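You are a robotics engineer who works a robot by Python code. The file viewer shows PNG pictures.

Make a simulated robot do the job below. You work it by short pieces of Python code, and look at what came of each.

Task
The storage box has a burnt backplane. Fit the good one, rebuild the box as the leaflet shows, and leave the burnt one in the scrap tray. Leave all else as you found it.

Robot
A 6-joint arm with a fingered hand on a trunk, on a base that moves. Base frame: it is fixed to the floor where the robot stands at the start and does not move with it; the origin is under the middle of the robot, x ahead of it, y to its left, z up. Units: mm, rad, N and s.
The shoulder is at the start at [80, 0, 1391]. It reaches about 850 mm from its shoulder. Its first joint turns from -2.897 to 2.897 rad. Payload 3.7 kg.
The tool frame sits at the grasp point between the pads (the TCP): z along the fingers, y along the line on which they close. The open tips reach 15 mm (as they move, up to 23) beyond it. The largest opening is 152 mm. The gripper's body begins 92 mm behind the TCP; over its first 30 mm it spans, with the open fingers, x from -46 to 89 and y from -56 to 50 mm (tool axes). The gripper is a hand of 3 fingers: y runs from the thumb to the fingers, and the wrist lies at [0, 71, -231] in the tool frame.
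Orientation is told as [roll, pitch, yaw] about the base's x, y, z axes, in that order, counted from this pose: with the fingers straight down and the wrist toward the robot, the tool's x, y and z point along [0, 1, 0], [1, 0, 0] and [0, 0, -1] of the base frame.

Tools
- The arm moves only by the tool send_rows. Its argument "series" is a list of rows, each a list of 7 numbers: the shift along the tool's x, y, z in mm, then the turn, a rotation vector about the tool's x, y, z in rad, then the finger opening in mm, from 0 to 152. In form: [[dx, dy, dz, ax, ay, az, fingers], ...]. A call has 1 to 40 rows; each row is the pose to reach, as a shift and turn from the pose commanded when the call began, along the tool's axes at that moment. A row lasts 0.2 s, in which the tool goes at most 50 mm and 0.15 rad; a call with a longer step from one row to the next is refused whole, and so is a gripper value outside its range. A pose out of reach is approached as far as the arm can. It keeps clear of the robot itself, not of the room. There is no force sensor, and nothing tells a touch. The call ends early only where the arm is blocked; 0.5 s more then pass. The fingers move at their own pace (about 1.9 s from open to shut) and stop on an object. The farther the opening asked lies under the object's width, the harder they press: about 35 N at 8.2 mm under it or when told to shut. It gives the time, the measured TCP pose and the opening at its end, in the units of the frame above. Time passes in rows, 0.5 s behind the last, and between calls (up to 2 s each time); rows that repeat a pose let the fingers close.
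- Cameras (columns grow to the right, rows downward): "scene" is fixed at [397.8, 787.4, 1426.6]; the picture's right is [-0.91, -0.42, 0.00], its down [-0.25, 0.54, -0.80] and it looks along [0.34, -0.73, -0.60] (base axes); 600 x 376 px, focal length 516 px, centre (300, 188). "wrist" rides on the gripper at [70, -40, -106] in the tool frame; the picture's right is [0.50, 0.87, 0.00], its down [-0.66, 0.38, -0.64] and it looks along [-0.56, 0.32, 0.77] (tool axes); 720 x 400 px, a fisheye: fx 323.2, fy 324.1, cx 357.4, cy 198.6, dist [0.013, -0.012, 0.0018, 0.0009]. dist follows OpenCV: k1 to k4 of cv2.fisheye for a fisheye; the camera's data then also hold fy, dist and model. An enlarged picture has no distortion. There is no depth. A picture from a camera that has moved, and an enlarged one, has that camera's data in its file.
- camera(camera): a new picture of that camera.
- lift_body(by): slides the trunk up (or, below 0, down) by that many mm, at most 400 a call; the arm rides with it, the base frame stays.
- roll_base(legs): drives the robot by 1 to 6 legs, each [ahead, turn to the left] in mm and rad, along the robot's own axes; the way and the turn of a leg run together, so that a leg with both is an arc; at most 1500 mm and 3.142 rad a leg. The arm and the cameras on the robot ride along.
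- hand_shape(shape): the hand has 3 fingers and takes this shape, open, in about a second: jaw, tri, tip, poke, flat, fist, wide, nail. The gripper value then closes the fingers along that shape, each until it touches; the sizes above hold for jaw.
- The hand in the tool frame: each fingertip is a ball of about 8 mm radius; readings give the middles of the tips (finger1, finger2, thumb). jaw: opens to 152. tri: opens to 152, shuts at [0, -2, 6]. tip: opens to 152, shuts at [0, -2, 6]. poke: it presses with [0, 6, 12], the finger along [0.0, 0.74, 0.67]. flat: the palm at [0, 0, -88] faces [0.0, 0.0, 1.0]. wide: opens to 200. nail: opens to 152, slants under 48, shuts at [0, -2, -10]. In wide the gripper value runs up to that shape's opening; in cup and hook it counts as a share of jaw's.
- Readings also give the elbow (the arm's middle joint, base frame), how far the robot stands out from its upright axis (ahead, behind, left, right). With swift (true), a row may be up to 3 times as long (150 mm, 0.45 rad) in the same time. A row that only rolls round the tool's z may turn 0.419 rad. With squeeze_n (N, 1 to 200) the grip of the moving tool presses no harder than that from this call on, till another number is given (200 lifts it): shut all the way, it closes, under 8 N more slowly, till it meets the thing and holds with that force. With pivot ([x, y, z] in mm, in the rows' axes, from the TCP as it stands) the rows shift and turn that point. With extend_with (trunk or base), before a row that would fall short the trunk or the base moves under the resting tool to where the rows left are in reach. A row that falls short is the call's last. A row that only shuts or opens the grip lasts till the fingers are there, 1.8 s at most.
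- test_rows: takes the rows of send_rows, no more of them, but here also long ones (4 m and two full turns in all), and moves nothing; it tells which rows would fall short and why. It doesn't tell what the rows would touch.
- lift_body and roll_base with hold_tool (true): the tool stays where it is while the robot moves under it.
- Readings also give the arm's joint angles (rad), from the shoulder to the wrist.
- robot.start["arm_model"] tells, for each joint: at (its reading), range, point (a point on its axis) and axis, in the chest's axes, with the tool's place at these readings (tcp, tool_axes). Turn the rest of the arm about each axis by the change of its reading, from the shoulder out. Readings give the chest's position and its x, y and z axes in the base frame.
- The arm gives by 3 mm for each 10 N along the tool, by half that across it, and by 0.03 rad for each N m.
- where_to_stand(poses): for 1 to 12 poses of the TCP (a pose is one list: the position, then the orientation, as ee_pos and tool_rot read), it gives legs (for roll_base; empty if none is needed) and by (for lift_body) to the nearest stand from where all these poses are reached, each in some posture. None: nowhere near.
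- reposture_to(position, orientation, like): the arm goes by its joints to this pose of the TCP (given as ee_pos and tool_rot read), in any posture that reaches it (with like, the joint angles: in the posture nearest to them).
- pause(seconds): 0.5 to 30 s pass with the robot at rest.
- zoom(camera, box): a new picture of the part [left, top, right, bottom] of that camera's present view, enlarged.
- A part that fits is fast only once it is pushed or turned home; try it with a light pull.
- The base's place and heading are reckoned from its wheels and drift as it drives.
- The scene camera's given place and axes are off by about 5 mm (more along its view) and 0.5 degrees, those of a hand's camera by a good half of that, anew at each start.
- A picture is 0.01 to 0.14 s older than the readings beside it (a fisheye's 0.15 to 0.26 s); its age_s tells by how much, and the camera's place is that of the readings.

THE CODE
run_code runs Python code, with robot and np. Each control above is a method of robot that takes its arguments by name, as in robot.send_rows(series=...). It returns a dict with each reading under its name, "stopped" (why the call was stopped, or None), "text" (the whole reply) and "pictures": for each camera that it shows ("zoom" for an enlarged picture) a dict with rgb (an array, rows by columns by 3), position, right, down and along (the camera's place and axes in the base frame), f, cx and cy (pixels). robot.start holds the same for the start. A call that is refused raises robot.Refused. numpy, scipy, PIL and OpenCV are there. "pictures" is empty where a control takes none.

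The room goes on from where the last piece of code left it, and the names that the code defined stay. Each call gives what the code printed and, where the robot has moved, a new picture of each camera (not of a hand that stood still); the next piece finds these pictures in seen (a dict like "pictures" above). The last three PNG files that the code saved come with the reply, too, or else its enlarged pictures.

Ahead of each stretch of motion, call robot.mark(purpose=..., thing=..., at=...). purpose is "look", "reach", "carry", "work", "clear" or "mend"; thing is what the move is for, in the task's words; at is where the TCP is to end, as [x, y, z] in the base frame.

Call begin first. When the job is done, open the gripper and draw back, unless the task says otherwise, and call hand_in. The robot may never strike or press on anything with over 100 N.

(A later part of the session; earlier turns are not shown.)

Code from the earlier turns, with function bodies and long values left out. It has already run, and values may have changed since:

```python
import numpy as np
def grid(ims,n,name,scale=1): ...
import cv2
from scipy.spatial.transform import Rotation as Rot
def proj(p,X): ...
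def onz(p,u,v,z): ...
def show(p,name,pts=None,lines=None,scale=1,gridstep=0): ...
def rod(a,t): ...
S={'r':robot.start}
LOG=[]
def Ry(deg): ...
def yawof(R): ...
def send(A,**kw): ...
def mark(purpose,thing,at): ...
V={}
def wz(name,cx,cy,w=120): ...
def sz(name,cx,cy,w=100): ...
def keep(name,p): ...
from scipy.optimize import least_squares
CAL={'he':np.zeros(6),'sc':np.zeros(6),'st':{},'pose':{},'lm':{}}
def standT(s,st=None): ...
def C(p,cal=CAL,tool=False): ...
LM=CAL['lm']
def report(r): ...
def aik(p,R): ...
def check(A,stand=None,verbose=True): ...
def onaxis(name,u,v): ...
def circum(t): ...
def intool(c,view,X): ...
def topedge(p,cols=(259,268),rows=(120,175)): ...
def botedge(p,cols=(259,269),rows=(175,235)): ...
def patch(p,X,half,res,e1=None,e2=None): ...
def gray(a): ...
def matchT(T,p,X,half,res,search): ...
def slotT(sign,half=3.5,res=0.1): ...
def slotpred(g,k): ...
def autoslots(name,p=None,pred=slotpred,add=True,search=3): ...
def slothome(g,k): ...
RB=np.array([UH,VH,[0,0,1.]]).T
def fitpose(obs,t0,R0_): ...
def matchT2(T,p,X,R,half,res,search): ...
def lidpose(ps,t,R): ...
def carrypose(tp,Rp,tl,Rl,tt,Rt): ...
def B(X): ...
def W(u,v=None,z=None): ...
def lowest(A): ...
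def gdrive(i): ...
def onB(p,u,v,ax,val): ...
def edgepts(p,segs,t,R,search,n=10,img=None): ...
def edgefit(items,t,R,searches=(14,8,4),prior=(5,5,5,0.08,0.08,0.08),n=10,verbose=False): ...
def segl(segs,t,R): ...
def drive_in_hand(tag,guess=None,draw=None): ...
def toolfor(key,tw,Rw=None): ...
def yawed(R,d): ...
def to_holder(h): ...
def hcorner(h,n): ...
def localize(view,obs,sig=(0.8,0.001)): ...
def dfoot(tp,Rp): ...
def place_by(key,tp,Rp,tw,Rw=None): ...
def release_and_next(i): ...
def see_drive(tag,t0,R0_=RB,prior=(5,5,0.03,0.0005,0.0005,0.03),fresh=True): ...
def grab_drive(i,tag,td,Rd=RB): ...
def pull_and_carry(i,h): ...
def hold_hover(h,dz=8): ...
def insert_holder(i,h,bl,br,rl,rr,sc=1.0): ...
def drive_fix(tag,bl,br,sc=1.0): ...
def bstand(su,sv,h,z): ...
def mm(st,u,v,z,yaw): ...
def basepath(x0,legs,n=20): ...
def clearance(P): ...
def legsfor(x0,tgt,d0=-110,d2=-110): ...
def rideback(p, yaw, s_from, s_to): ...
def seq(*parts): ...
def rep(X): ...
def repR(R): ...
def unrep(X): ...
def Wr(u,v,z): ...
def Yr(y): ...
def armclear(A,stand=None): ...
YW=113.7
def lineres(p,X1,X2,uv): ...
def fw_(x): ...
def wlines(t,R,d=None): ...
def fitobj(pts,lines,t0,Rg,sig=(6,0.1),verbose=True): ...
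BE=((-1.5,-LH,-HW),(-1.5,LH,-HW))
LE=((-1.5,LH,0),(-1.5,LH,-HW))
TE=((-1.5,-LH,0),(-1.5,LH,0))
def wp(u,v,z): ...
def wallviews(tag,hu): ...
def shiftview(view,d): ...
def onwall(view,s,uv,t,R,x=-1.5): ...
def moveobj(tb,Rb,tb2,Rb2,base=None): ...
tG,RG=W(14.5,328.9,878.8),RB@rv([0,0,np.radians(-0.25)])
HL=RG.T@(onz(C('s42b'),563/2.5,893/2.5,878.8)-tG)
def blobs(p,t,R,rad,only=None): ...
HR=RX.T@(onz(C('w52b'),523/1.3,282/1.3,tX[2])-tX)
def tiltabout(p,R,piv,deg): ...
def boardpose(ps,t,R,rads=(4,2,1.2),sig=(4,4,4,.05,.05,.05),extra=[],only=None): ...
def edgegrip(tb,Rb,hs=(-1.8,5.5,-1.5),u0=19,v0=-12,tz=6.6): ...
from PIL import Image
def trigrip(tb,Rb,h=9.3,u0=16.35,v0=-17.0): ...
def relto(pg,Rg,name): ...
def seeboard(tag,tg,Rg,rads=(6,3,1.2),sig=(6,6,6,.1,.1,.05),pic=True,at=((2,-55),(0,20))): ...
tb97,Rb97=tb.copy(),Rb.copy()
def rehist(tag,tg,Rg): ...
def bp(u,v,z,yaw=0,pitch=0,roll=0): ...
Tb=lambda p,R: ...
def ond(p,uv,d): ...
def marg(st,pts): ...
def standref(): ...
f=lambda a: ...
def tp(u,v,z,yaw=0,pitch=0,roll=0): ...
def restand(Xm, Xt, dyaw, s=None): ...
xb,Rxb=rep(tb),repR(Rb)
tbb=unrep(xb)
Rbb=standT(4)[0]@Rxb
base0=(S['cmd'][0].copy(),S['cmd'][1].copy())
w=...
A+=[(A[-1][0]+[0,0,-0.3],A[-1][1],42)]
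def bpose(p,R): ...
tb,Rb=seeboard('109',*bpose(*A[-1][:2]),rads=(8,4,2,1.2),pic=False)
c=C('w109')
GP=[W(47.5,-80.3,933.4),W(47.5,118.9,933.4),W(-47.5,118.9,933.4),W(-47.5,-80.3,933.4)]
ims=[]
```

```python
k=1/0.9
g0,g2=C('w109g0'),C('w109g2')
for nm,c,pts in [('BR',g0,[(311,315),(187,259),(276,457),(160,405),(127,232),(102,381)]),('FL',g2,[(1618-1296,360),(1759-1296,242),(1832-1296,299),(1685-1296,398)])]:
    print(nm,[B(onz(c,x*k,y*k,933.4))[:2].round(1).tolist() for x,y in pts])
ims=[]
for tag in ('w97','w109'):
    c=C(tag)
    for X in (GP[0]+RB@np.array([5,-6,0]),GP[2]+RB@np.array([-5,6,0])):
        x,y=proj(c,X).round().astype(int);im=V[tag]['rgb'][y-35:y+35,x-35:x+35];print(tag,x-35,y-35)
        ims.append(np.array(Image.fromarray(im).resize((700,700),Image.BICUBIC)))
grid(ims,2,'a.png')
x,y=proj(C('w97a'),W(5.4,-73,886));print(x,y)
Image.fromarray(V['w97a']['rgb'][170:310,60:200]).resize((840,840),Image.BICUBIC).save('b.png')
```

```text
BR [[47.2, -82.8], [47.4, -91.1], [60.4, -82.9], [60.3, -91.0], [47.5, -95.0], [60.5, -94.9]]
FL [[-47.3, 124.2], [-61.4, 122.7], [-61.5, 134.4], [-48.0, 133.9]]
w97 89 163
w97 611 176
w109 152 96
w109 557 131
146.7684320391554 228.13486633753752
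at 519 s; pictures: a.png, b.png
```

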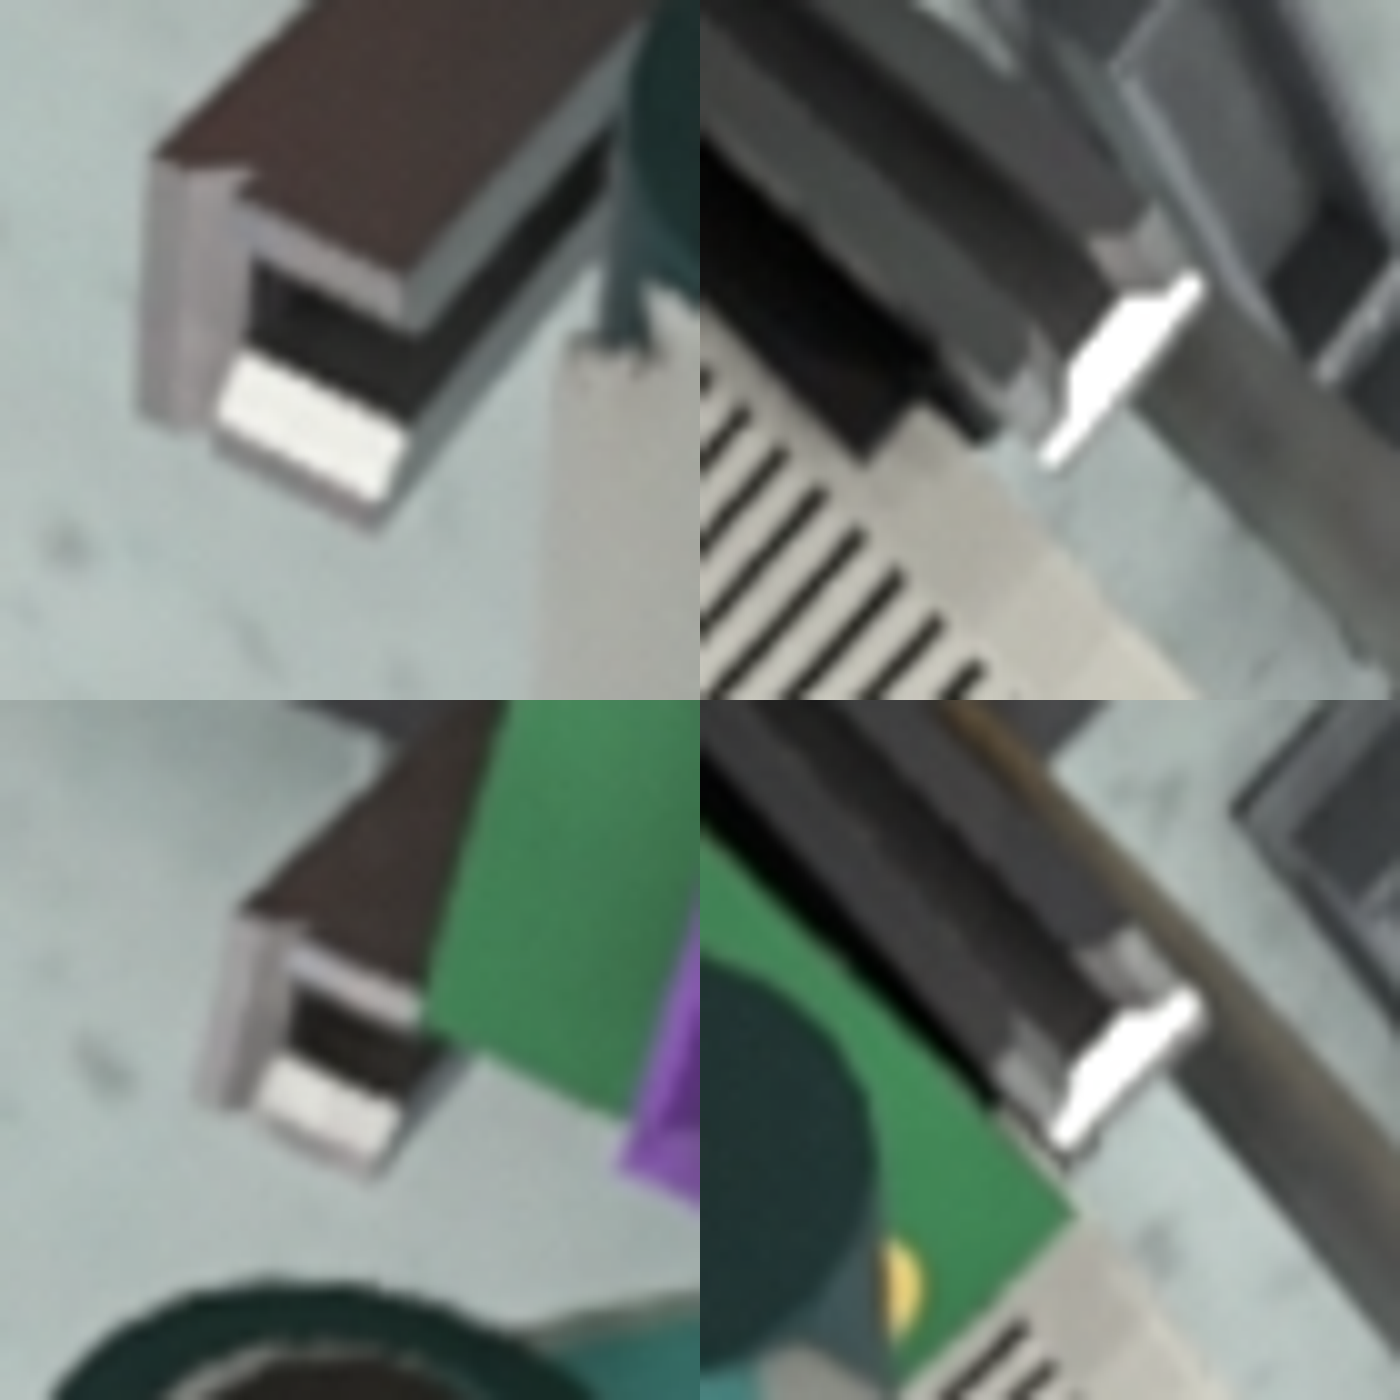

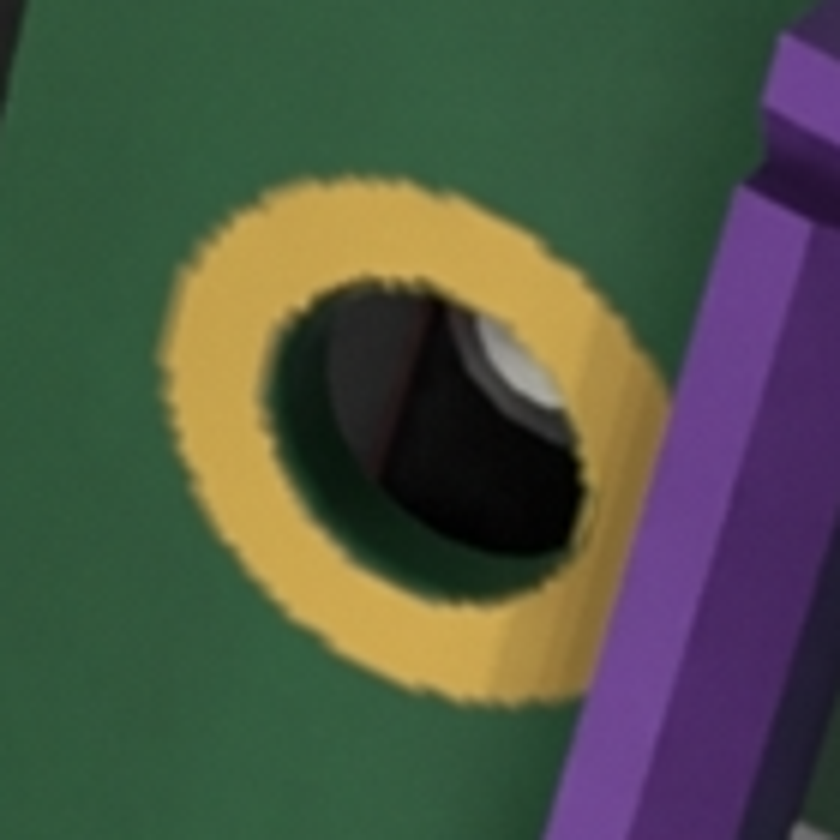

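```python
def guidefit(cBR,pBR,cFL,pFL):
    # outer-wall top corners at the open ends of the back-right and front-left guides
    f=lambda z:np.linalg.norm((B(onz(cBR,*pBR,z[0]))-B(onz(cFL,*pFL,z[0])))[:2])-np.hypot(118.2,199.3)
    z=least_squares(f,[937.]).x[0];a,b=B(onz(cBR,*pBR,z)),B(onz(cFL,*pFL,z));d=b-a
    yaw=np.degrees(np.arctan2(d[1],d[0])-np.arctan2(199.3,-118.2));print('guides centre',((a+b)/2).round(1),'yaw %.2f'%yaw);return (a+b)/2,yaw
guidefit(g0,(276*k,457*k),g2,((1759-1296)*k,242*k))
c=C('w109');guidefit(c,(152+37.2-.5,96+48.3-.5),c,(557+43-.5,131+22.3-.5))
c=C('w97');cen,yw=guidefit(c,(89+37.8-.5,163+53.8-.5),c,(611+46-.5,176+20.3-.5))
for z in (885,886,887): print('pin',z,B(onz(C('w97a'),60+545/6-.5,170+335/6-.5,z)).round(1))
print(B(tb97+Rb97@HR))
```

```text
guides centre [ -2.2  18.1 937.6] yaw -0.03
guides centre [ -2.3  17.6 937. ] yaw 0.02
guides centre [ -2.   16.9 937.1] yaw -0.08
pin 885 [  5.2 -72.9 885. ]
pin 886 [  4.9 -72.7 886. ]
pin 887 [  4.6 -72.5 887. ]
[  6.6  -73.95 890.24]
at 519 s; pictures: none, as the robot has not moved
```

```python
base0=(S['cmd'][0].copy(),S['cmd'][1].copy());tbb,Rbb=tb.copy(),Rb.copy()
A=seq(('p',[bp(-1.5,19.2,925,0,0,-0.1),bp(-1.5,19.2,892.3,0,0,-0.2)],dict(v=14)))
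A+=[(A[-1][0]+[0,0,-0.3],A[-1][1],42)]
check(A);mark('carry','good backplane',A[-1][0]-[0,0,13]);send(A);print(S['r']['fingertips'])
tb,Rb=seeboard('110',*bpose(*A[-1][:2]),rads=(8,4,2,1.2),pic=False)
def lookpins(tag):
    c=C('w'+tag);ims=[]
    for n,X,w_ in [('h',tb+Rb@HR,40),('g0',W(55,-86,937),80),('g2',W(-56,123,937),70)]:
        x,y=proj(c,X);wz('w'+tag+n,x,y,w_);ims.append(V['w'+tag+n]['rgb'])
    grid(ims,3,'a.png',0.9)
lookpins('110')
```

```text
rows 6 min margin 0.76 at 0 max joint step 0.07
t 520.6  pos [661.4  32.5 913.2] yaw 84.4 err [-1.2  1.7  1.3] [-0.2  0.   0. ] gap 49.1 trunk 1474.5
[[27.8, 16.4, 5.2], [-27.2, 16.0, 5.4], [0.3, -23.3, 2.2]]
board [  0.7  18.3 892.5] [-0.18  0.19 -0.06] n 17 rms mm 0.03
tcp [ 17.2   0.3 913.3] rel [ 16.5 -18.1  20.8] tips [[-11.4, -2.1, 14.8], [43.6, -2.2, 14.3], [16.3, -41.4, 19.9]]
HL [-29.7 109.6 892.3] HR [  6.8 -73.  892.8]
at 522 s; pictures: scene, wrist, a.png
```

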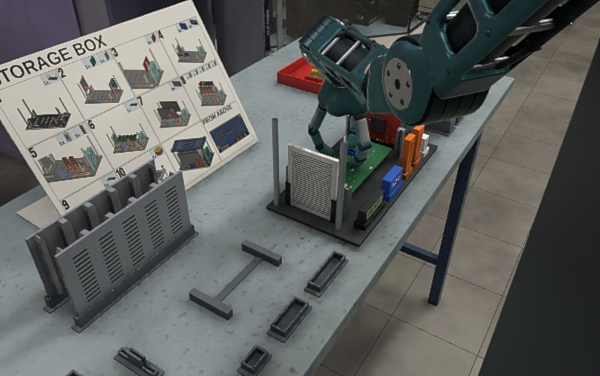

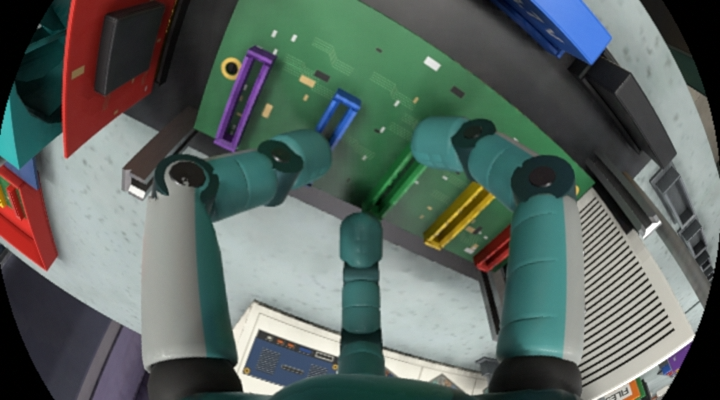

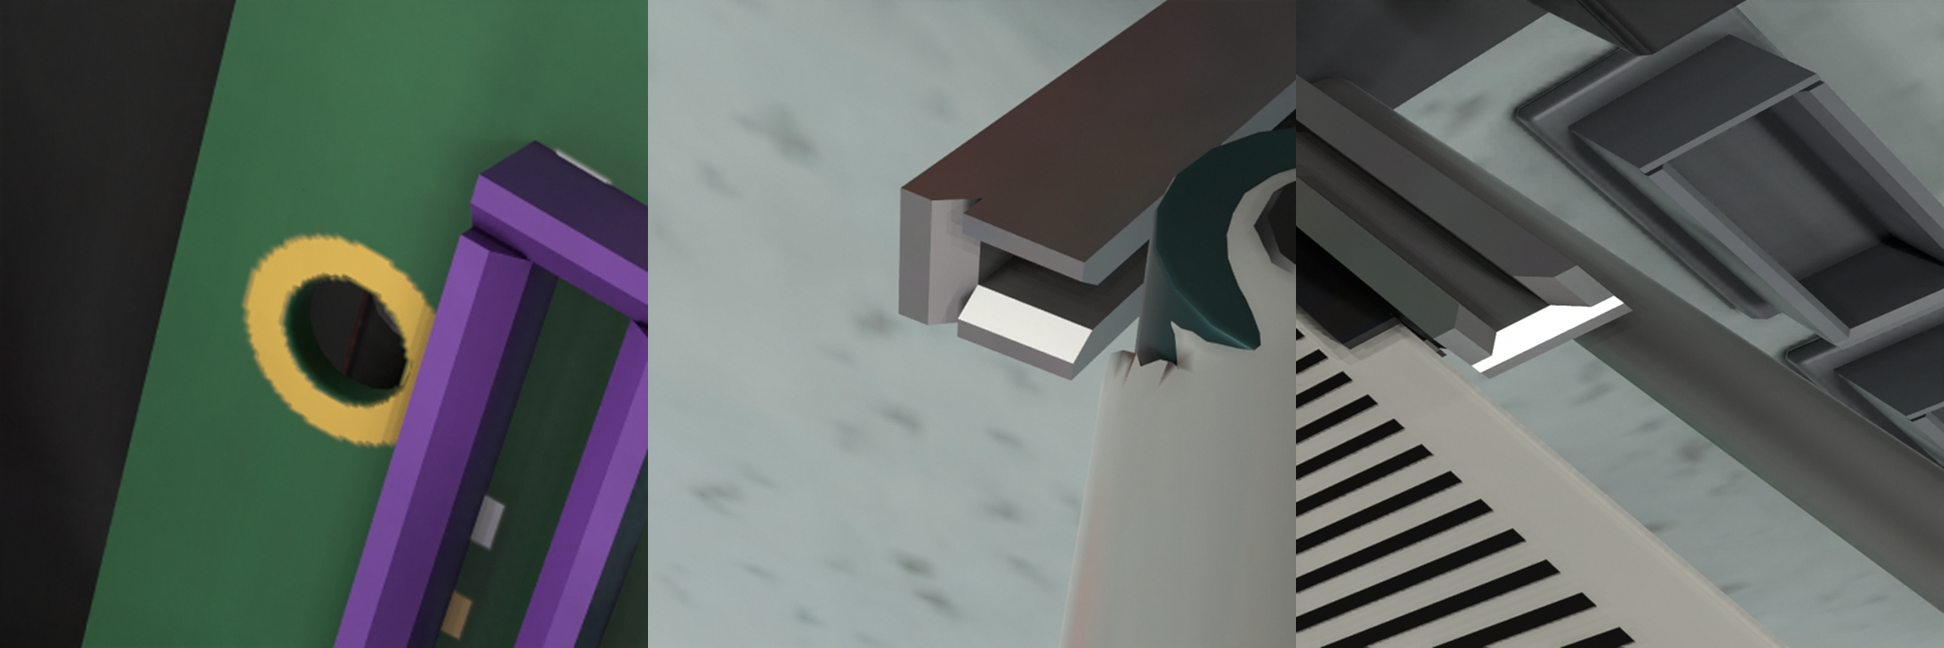

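```python
cen,yw=guidefit(C('w110g0'),((1072-648)*k,380*k),C('w110g2'),((1578-1296)*k,266*k))
print(B(tb)-cen)
# where the pin would show if it were at guides' centre + offset
c=C('w110h')
for off in ((0.7,1.1),(0,0)):
    P_=cen+np.array([off[0]+6.2,off[1]-91.3,0]);P_[2]=886+(cen[2]-937.1)
    ring=[W(P_[0]+r_*np.cos(a_),P_[1]+r_*np.sin(a_),P_[2]-dz) for r_,dz in ((1.5,0),) for a_ in np.linspace(0,6.3,24)]
    ring2=[W(P_[0]+2.3*np.cos(a_),P_[1]+2.3*np.sin(a_),P_[2]-1.0) for a_ in np.linspace(0,6.3,24)]
    ims.append(show(c,None,None,[ring,ring2])[250:470,280:500])
grid(ims[-2:]+[np.clip(V['w110h']['rgb'][250:470,280:500]*1.8,0,255).astype(np.uint8)],3,'a.png',2.8)
```

```text
guides centre [ -0.5  18.  936.4] yaw -0.06
[  1.18   0.23 -43.9 ]
at 522 s; pictures: a.png
```

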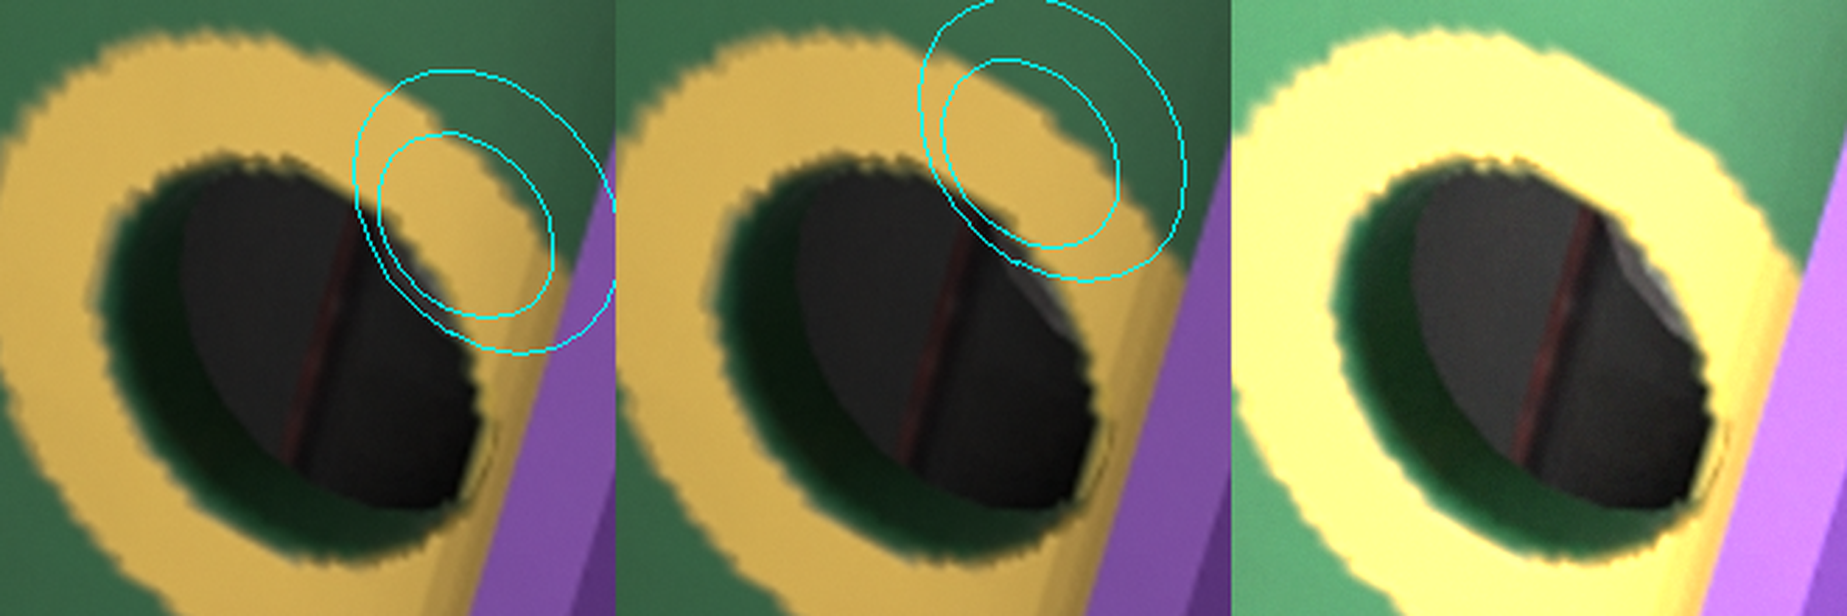

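```python
base0=(S['cmd'][0].copy(),S['cmd'][1].copy());tbb,Rbb=tb.copy(),Rb.copy()
A=[bp(0.2,19.1,z,-0.06,0,0)+(42,) for z in (891,888.5,886,883.5,881,879.3,878.6,878.4)]
send(A);print(S['r']['fingertips'])
tb,Rb=seeboard('111',*bpose(*A[-1][:2]),rads=(8,4,2,1.2),pic=False)
lookpins('111')
```

```text
t 525.6  pos [660.3  34.6 900.2] yaw 84.4 err [-1.8  3.   2.4] [-0.4  0.1  0. ] gap 49.1 trunk 1474.5
[[27.8, 16.4, 5.2], [-27.2, 16.0, 5.4], [0.3, -23.3, 2.2]]
board [ -0.   19.8 879.5] [-0.19  0.31  0.03] n 20 rms mm 0.05
tcp [ 16.4   1.9 900.2] rel [ 16.3 -18.   20.7] tips [[-11.6, -2.0, 14.7], [43.4, -2.3, 14.4], [16.0, -41.4, 19.9]]
HL [-30.5 111.  879.4] HR [  6.3 -71.5 879.8]
at 527 s; pictures: scene, wrist, a.png
```

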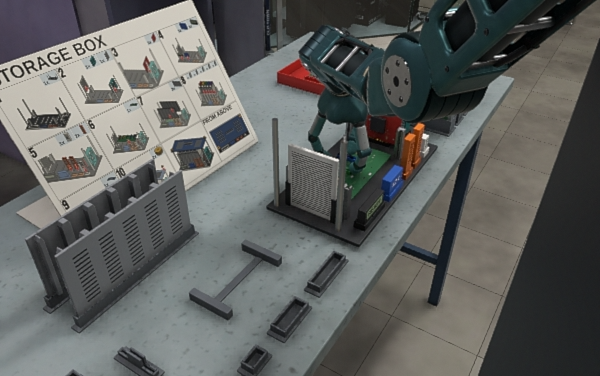

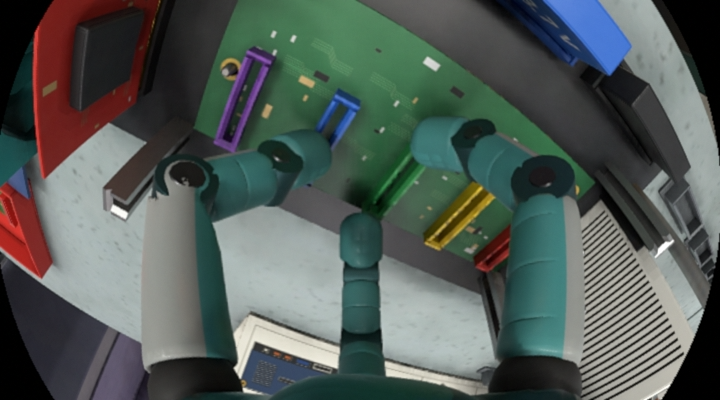

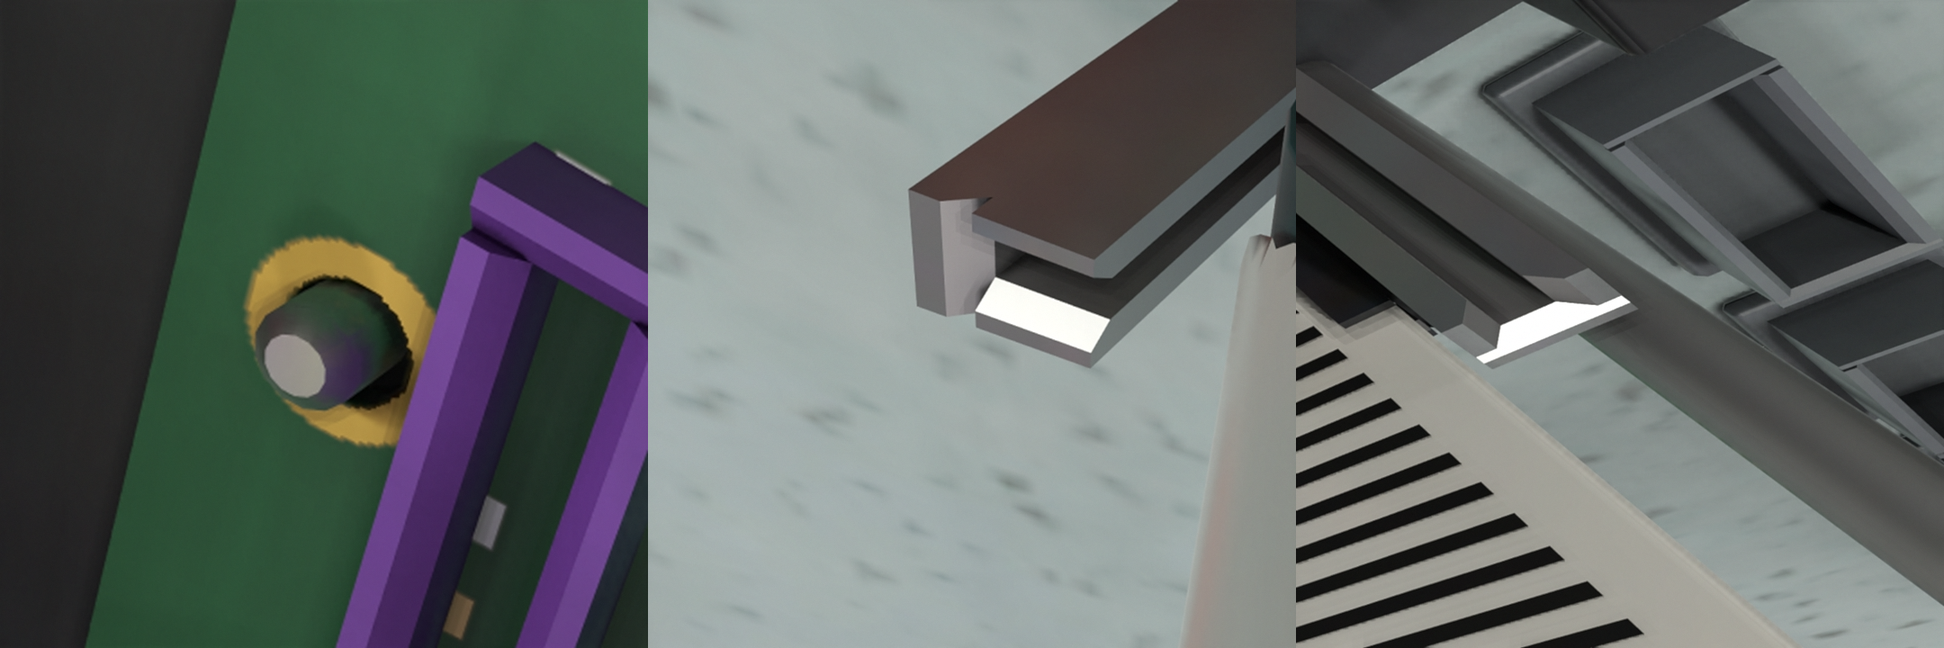

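```python
pc,Rc=S['cmd']
mark('work','good backplane',pc-[0,0,4])
send([(pc-[0,0,z],Rc,42) for z in (1.5,3,4)])
pc,Rc=S['cmd']
mark('clear','good backplane',pc+[0,0,50])
A=[(pc+[0,0,0.5],Rc,52),(pc+[0,0,2],Rc,62),(pc+[0,0,8],Rc,66)]
S0=S['cmd'];S['cmd']=A[-1][:2];g_=S['g'];S['g']=66
A+=seq(('p',[(pc+[0,0,30],Yr(88),60),(Wr(5,10,975),Yr(104),40)],dict(v=30,blend=0.6)))
S['cmd']=S0;S['g']=g_
A+=[(A[-1][0]+[0,0,0.3],A[-1][1],40)]
check(A);send(A)
tb,Rb=seeboard('112',W(0,19.5,879.3),RB,rads=(6,3,1.2),pic=False)
c=C('w112');ims=[]
for n,H in (('R',HR),('L',HL)):
    x,y=proj(c,tb+Rb@H);wz('w112'+n,x,y,40);ims.append(show(C('w112'+n),None,[tb+Rb@(H+[0,0,7])]))
ims.append(V['w63P']['rgb']);ims.append(V['w63Q']['rgb'])
grid(ims,2,'a.png',0.9)
for n in ('FWpose','FWgrip','BWpose'):
    q=globals()[n];Rz,tz=standT(2);print(n,B(Rz@q[0]+tz).round(1),round(yawof(q[1]),1),np.degrees(Rot.from_matrix(RB.T@q[1]@Ry(YW).T@RB).as_rotvec()).round(2))
```

```text
t 527.9  pos [660.4  34.5 899.8] yaw 84.5 err [-1.7  2.9  6. ] [-0.3  0.   0.1] gap 49.4 trunk 1473.8
rows 9 min margin 0.43 at 8 max joint step 0.18
t 530.3  pos [646.8  46.9 977.8] yaw 104.5 err [-3.1  3.2  2.5] [-0.  -0.1  0.1] gap 38.8 trunk 1472.3
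board [ -0.3  20.  879.3] [0.01 0.05 0.07] n 24 rms mm 0.04
tcp [  1.7  13.  977.9] rel [ 2.  -7.  98.6] tips [[-20.9, -2.5, 94.9], [16.6, 11.8, 94.9], [9.5, -30.3, 93.2]]
HL [-30.9 111.2 879.3] HR [  6.  -71.3 879.3]
FWpose [141.2 417.9 971.5] 112.6 [ 2.86 -3.29 -1.16]
FWgrip [-46.5  38.8 978.4] 113.7 [0.   0.   0.03]
BWpose [201.2 397.6 974.9] 112.7 [ 0.95  1.1  -0.96]
at 530 s; pictures: scene, wrist, a.png
```

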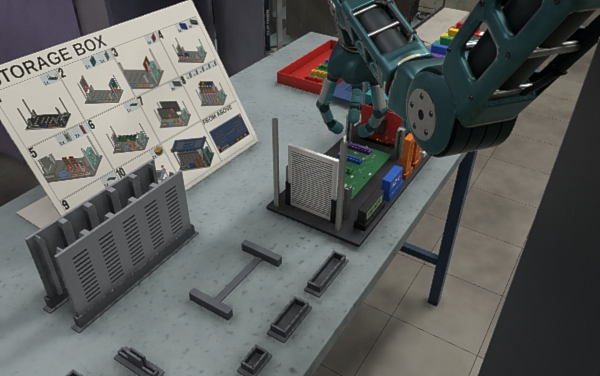

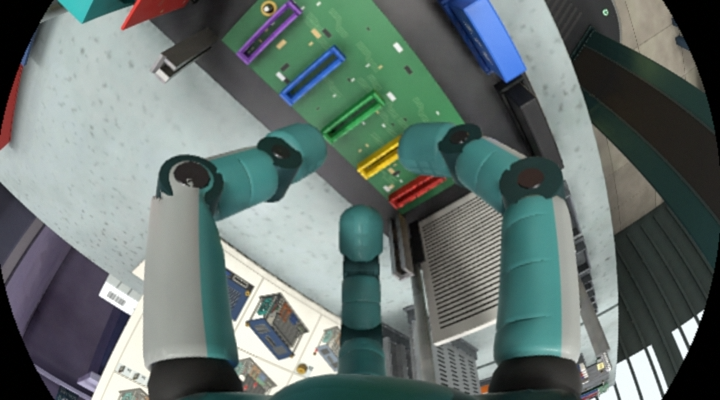

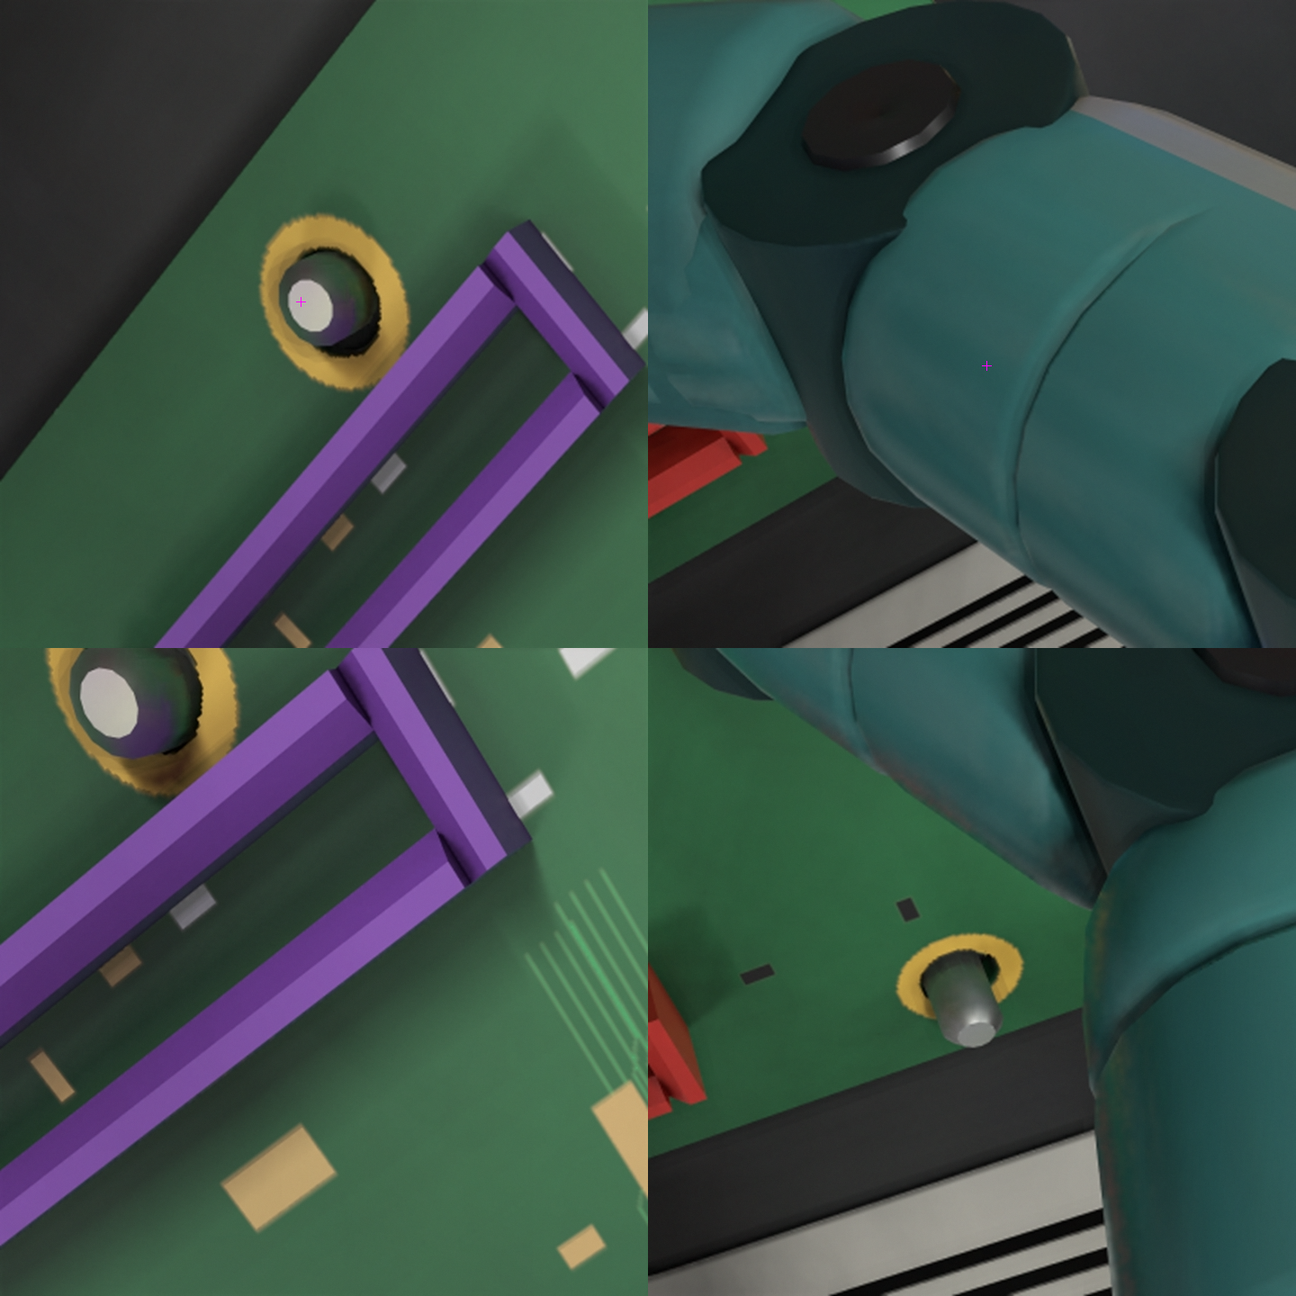

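```python
for n in ['vR','vR2','vT','wa','wb','wc','wd','BE','LE','TE','LH','HW','HNEAR','HFAR','HVC','PT']:
    print(n,globals().get(n))
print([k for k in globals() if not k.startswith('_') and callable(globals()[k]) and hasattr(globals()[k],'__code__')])
print([(k,V[k]['t']) for k in V if 360<V[k].get('t',0)<401])
for t_,p_,R_,pc_,Rc_,q_ in LOG:
    if 365<t_<401: print(t_,B(standT(2)[0]@p_+standT(2)[1]).round(1),'yaw %.1f'%yawof(R_),'err',(p_-pc_).round(1))
ims=[V[k]['rgb'] for k in V if 395<V[k].get('t',0)<396.5 and V[k]['rgb'].shape[:2]==(720,720)]
if ims: grid(ims,3,'a.png',0.9)
```

```text
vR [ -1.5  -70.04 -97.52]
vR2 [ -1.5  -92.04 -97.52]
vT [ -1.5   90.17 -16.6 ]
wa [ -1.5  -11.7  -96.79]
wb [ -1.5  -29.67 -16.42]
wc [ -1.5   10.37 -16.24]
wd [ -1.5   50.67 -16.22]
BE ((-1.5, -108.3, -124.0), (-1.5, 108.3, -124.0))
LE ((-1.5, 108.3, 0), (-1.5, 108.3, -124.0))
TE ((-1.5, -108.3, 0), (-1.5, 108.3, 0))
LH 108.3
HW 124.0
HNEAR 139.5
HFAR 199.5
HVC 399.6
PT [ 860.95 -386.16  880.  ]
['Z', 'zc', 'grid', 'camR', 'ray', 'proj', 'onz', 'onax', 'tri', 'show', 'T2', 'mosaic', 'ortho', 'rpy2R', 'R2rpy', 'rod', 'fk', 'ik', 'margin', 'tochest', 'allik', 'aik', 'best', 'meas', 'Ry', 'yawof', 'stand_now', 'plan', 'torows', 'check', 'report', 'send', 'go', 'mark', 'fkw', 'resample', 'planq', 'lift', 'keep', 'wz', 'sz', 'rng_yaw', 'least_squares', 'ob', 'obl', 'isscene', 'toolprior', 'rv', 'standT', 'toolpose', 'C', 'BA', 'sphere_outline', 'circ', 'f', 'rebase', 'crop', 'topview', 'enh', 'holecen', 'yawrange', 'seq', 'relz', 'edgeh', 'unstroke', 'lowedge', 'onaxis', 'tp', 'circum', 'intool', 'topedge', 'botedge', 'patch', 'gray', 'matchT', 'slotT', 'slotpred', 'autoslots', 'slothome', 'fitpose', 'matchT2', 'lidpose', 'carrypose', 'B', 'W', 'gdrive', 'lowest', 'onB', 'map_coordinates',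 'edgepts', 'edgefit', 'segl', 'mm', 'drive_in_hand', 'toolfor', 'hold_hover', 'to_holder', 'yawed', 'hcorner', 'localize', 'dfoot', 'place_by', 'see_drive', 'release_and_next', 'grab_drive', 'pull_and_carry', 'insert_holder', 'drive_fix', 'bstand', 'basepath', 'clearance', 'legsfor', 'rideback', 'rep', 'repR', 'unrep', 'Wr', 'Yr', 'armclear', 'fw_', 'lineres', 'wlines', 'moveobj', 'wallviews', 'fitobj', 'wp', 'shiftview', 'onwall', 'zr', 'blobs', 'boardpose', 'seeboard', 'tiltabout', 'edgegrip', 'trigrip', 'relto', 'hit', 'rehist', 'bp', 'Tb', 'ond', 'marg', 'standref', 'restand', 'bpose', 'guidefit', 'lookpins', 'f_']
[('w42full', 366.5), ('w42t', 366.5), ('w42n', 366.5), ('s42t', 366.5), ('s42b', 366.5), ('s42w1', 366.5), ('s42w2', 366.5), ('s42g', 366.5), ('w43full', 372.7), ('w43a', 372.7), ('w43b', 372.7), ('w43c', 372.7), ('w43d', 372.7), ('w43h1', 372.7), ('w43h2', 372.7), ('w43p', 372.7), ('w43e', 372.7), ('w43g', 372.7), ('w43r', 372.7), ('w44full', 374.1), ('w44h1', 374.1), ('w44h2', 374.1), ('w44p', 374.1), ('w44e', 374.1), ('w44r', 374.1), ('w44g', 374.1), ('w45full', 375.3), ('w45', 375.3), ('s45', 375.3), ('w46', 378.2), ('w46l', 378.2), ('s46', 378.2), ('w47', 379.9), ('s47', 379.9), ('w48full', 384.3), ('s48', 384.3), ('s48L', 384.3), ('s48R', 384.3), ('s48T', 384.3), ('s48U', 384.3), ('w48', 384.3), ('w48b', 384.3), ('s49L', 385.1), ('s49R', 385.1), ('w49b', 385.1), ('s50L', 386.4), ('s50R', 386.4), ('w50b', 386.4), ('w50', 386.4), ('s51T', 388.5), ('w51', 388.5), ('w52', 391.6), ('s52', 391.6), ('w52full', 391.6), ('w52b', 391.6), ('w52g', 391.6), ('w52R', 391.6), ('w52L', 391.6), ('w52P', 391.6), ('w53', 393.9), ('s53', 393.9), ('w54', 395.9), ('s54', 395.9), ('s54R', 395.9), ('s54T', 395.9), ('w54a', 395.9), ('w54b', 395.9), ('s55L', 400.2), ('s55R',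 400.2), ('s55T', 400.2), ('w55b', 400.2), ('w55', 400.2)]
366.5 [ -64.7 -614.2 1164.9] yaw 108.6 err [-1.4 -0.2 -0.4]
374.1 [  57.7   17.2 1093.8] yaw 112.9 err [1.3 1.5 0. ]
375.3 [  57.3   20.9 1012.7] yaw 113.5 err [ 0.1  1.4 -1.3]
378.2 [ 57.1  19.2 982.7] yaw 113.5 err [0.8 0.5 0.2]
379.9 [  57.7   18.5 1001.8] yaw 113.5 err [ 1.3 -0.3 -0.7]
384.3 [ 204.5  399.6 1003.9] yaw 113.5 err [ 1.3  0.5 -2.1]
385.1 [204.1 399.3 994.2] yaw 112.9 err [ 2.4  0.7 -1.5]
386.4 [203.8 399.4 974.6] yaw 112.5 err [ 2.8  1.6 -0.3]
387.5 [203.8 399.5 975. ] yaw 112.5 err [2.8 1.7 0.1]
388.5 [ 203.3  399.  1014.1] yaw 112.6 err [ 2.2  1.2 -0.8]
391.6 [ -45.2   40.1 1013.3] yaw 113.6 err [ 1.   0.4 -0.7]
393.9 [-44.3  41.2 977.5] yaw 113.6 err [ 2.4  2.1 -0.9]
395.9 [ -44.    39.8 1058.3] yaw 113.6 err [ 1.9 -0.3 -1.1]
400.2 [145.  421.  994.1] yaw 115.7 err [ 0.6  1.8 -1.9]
at 530 s; pictures: a.png
```

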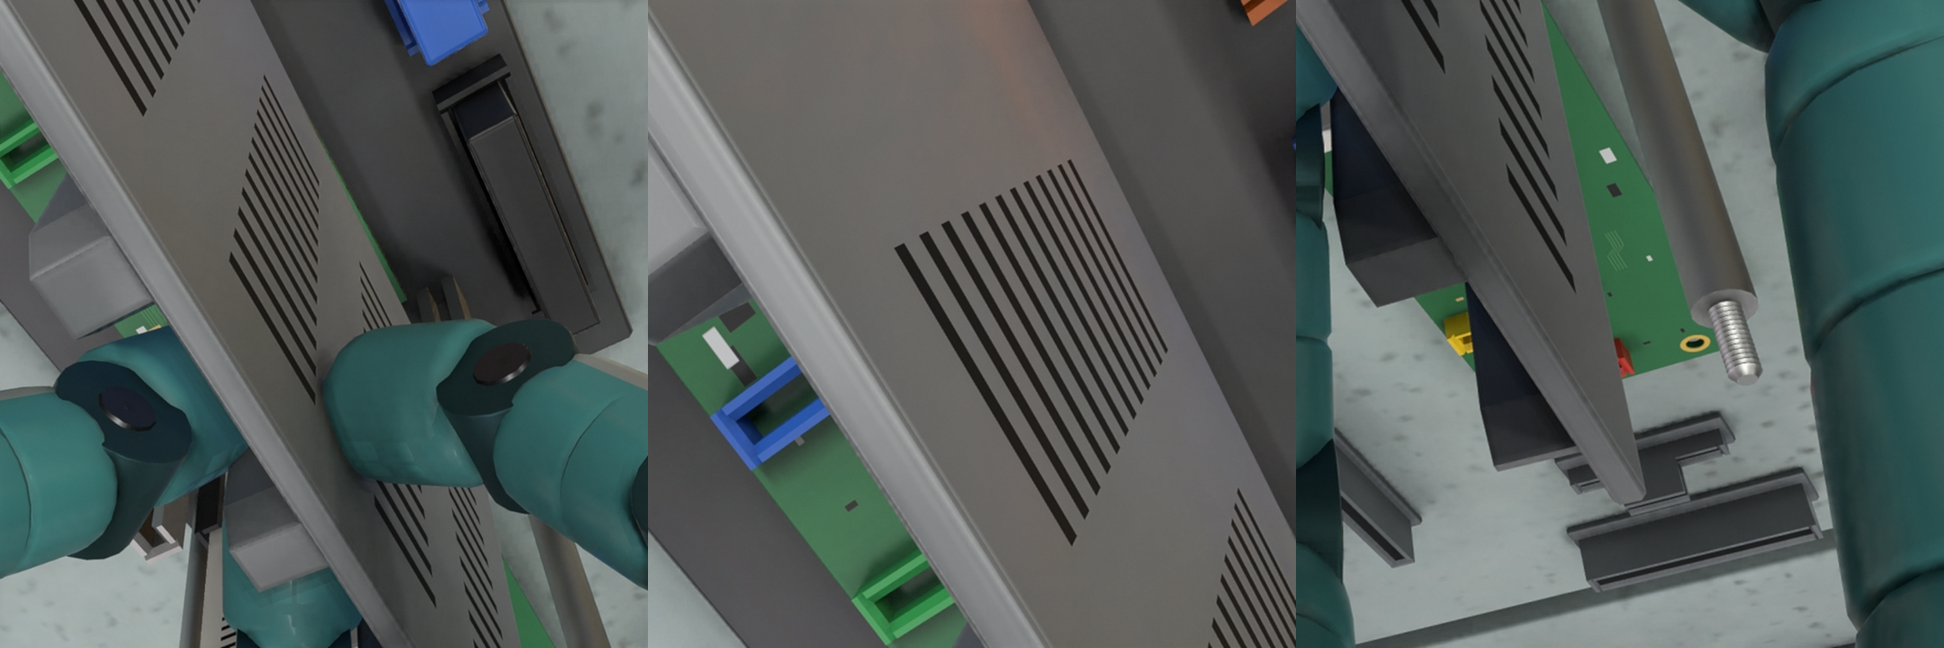

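```python
p1=Wr(146,419.4,1012)
A=seq(('p',[(Wr(55,35,1025),Yr(110),34),(Wr(130,160,1050),Yr(YW),30),(Wr(146,380,1040),None,30),(p1+[0,0,0.4],None,30)],dict(v=42,blend=0.9)),('p',[(p1,None)]))
ok=check(A);print(armclear(A));print([B(unrep(p)).round().tolist() for p,R,g in A])
mark('reach','front wall',p1)
if ok:
    send(A);print(S['r']['fingertips'])
    keep('w113',robot.camera(camera='wrist')['pictures']['wrist'])
    wz('w113a',370,70,140);wz('w113b',370,160,200)
    t_=W(139.5,399.6,988)
    grid([show(C(n),None,None,segl([BE,LE,TE],t_,RB)) for n in ('w113a','w113b')],2,'a.png',1.2)
```

```text
rows 15 min margin 0.38 at 11 max joint step 0.09
(157, 0, (-60.5, 161.6, 1050), [-217.0, 240.0, 1180.0])
[[17.0, 16.0, 987.0], [39.0, 29.0, 1009.0], [63.0, 51.0, 1026.0], [84.0, 83.0, 1035.0], [104.0, 117.0, 1041.0], [122.0, 152.0, 1047.0], [132.0, 189.0, 1048.0], [135.0, 229.0, 1047.0], [138.0, 269.0, 1045.0], [141.0, 308.0, 1043.0], [144.0, 348.0, 1041.0], [146.0, 385.0, 1032.0], [146.0, 410.0, 1019.0], [146.0, 419.0, 1012.0], [146.0, 419.0, 1012.0]]
t 533.6  pos [ 831.2  439.4 1013.8] yaw 114.0 err [-0.9  2.9  1.8] [-0.5  0.2 -0.1] gap 30.3 trunk 1472.3
[[20.0, 12.6, 6.0], [-19.3, 12.3, 5.8], [0.2, -22.7, 5.8]]
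at 534 s; pictures: scene, wrist, a.png
```

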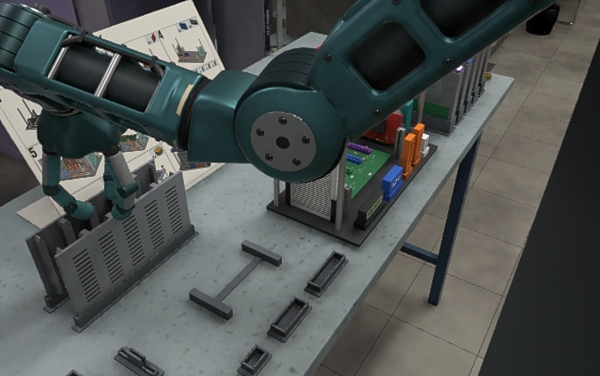

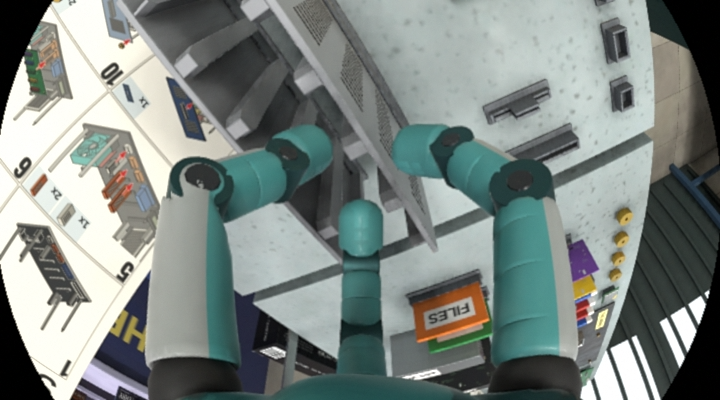

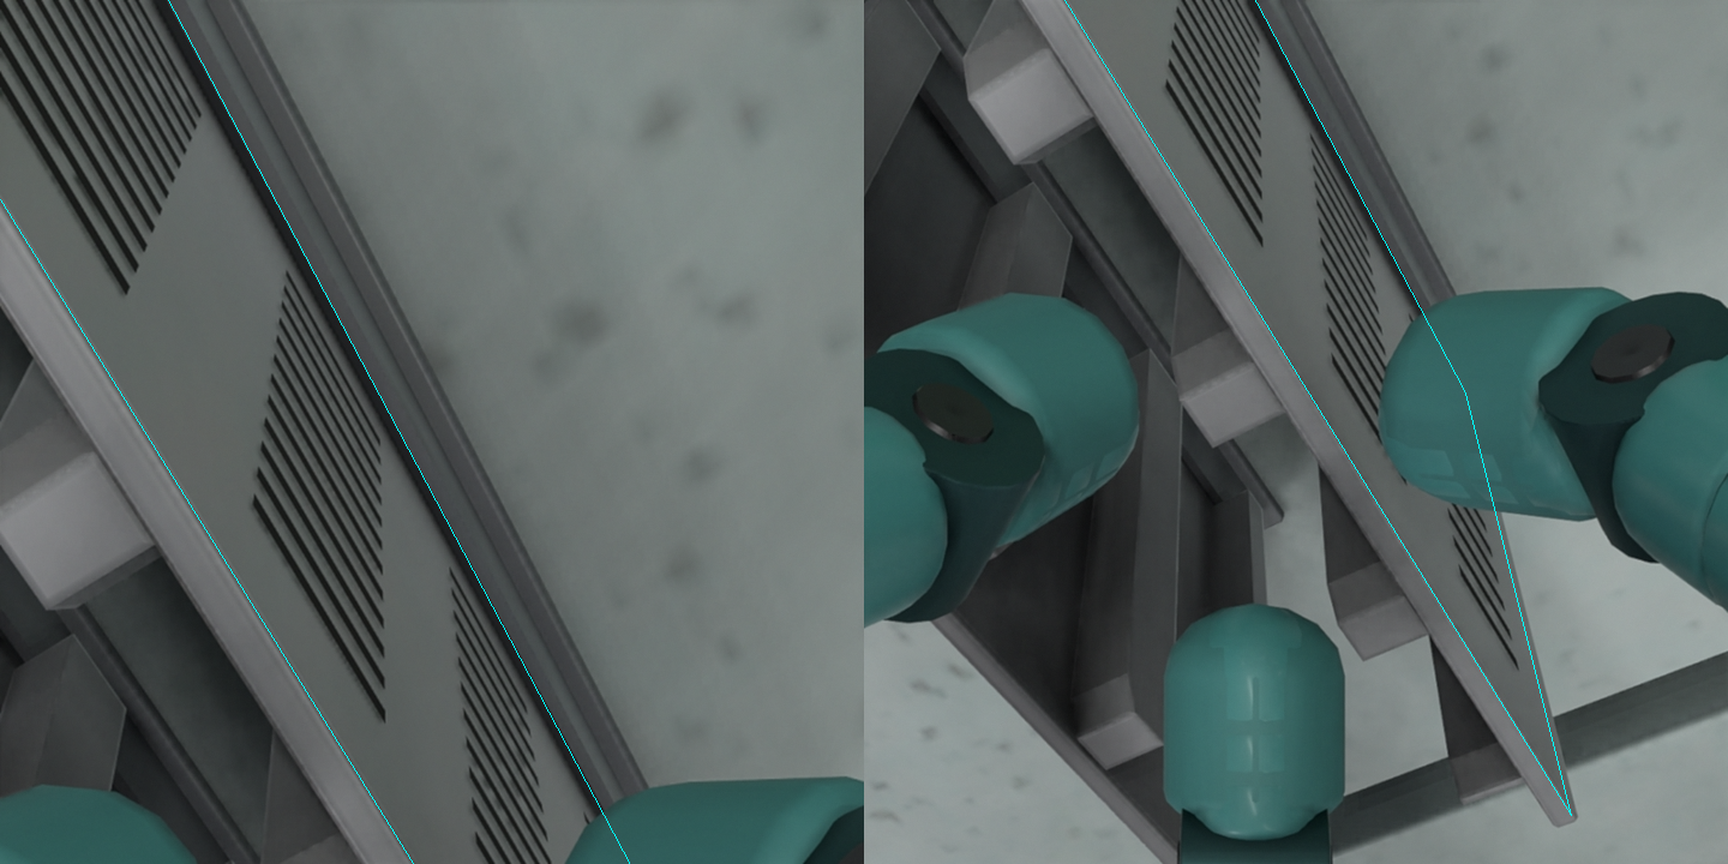

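```python
def wortho(p,t,R,x=-1.5,res=0.2,vr=(112,-112),zr=(4,-128)):
    vs=np.arange(vr[0],vr[1],-res);zs=np.arange(zr[0],zr[1],-res);VV,ZZ=np.meshgrid(vs,zs)
    X=t+np.stack([np.full(VV.size,x),VV.ravel(),ZZ.ravel()],1)@R.T
    uv=proj(p,X).astype(np.float32)-0.5
    return cv2.remap(p['rgb'],uv[:,0].reshape(VV.shape),uv[:,1].reshape(VV.shape),cv2.INTER_CUBIC)
cs=C(keep('s113',robot.camera(camera='scene')['pictures']['scene']))
x,y=proj(cs,W(138,399.6,926));sz('s113w',x,y,260)
o1=wortho(C('s113w'),t_,RB);o2=wortho(C('w108'),t_,RB);o3=wortho(C('w113a'),t_,RB);o4=wortho(C('w113b'),t_,RB)
grid([o1,o2,o3,o4],2,'a.png',0.85)
for o in (o1,o3):
    g_=o.mean(2);prof=g_[:,int((112-4)/0.2):int((112+4)/0.2)].mean(1)
    th=(np.median(prof[100:560])+prof[100:560].min())/2;d=np.diff((prof<th).astype(int));print('z edges',(4-0.2*(np.where(d)[0]+0.5)).round(1))
```

```text
z edges [  -0.9   -6.5   -7.9  -13.1  -16.7  -18.9  -23.9  -25.9  -30.9  -33.1  -38.1  -40.1  -45.3  -47.3  -52.3  -54.3  -59.5  -61.5  -66.5  -68.5  -73.7
  -75.7  -80.9  -82.9  -87.9  -89.9  -95.1  -97.1 -127.3 -127.7]
z edges [ -18.7  -21.3  -26.1  -28.7  -33.5  -35.9  -40.9  -43.3  -48.3  -50.7  -55.7  -58.1  -63.1  -65.5  -70.7  -72.9  -78.1  -80.3  -85.7  -87.7  -93.1
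  -95.3 -100.5 -102.7 -111.3 -123.7]
at 534 s; pictures: a.png
```

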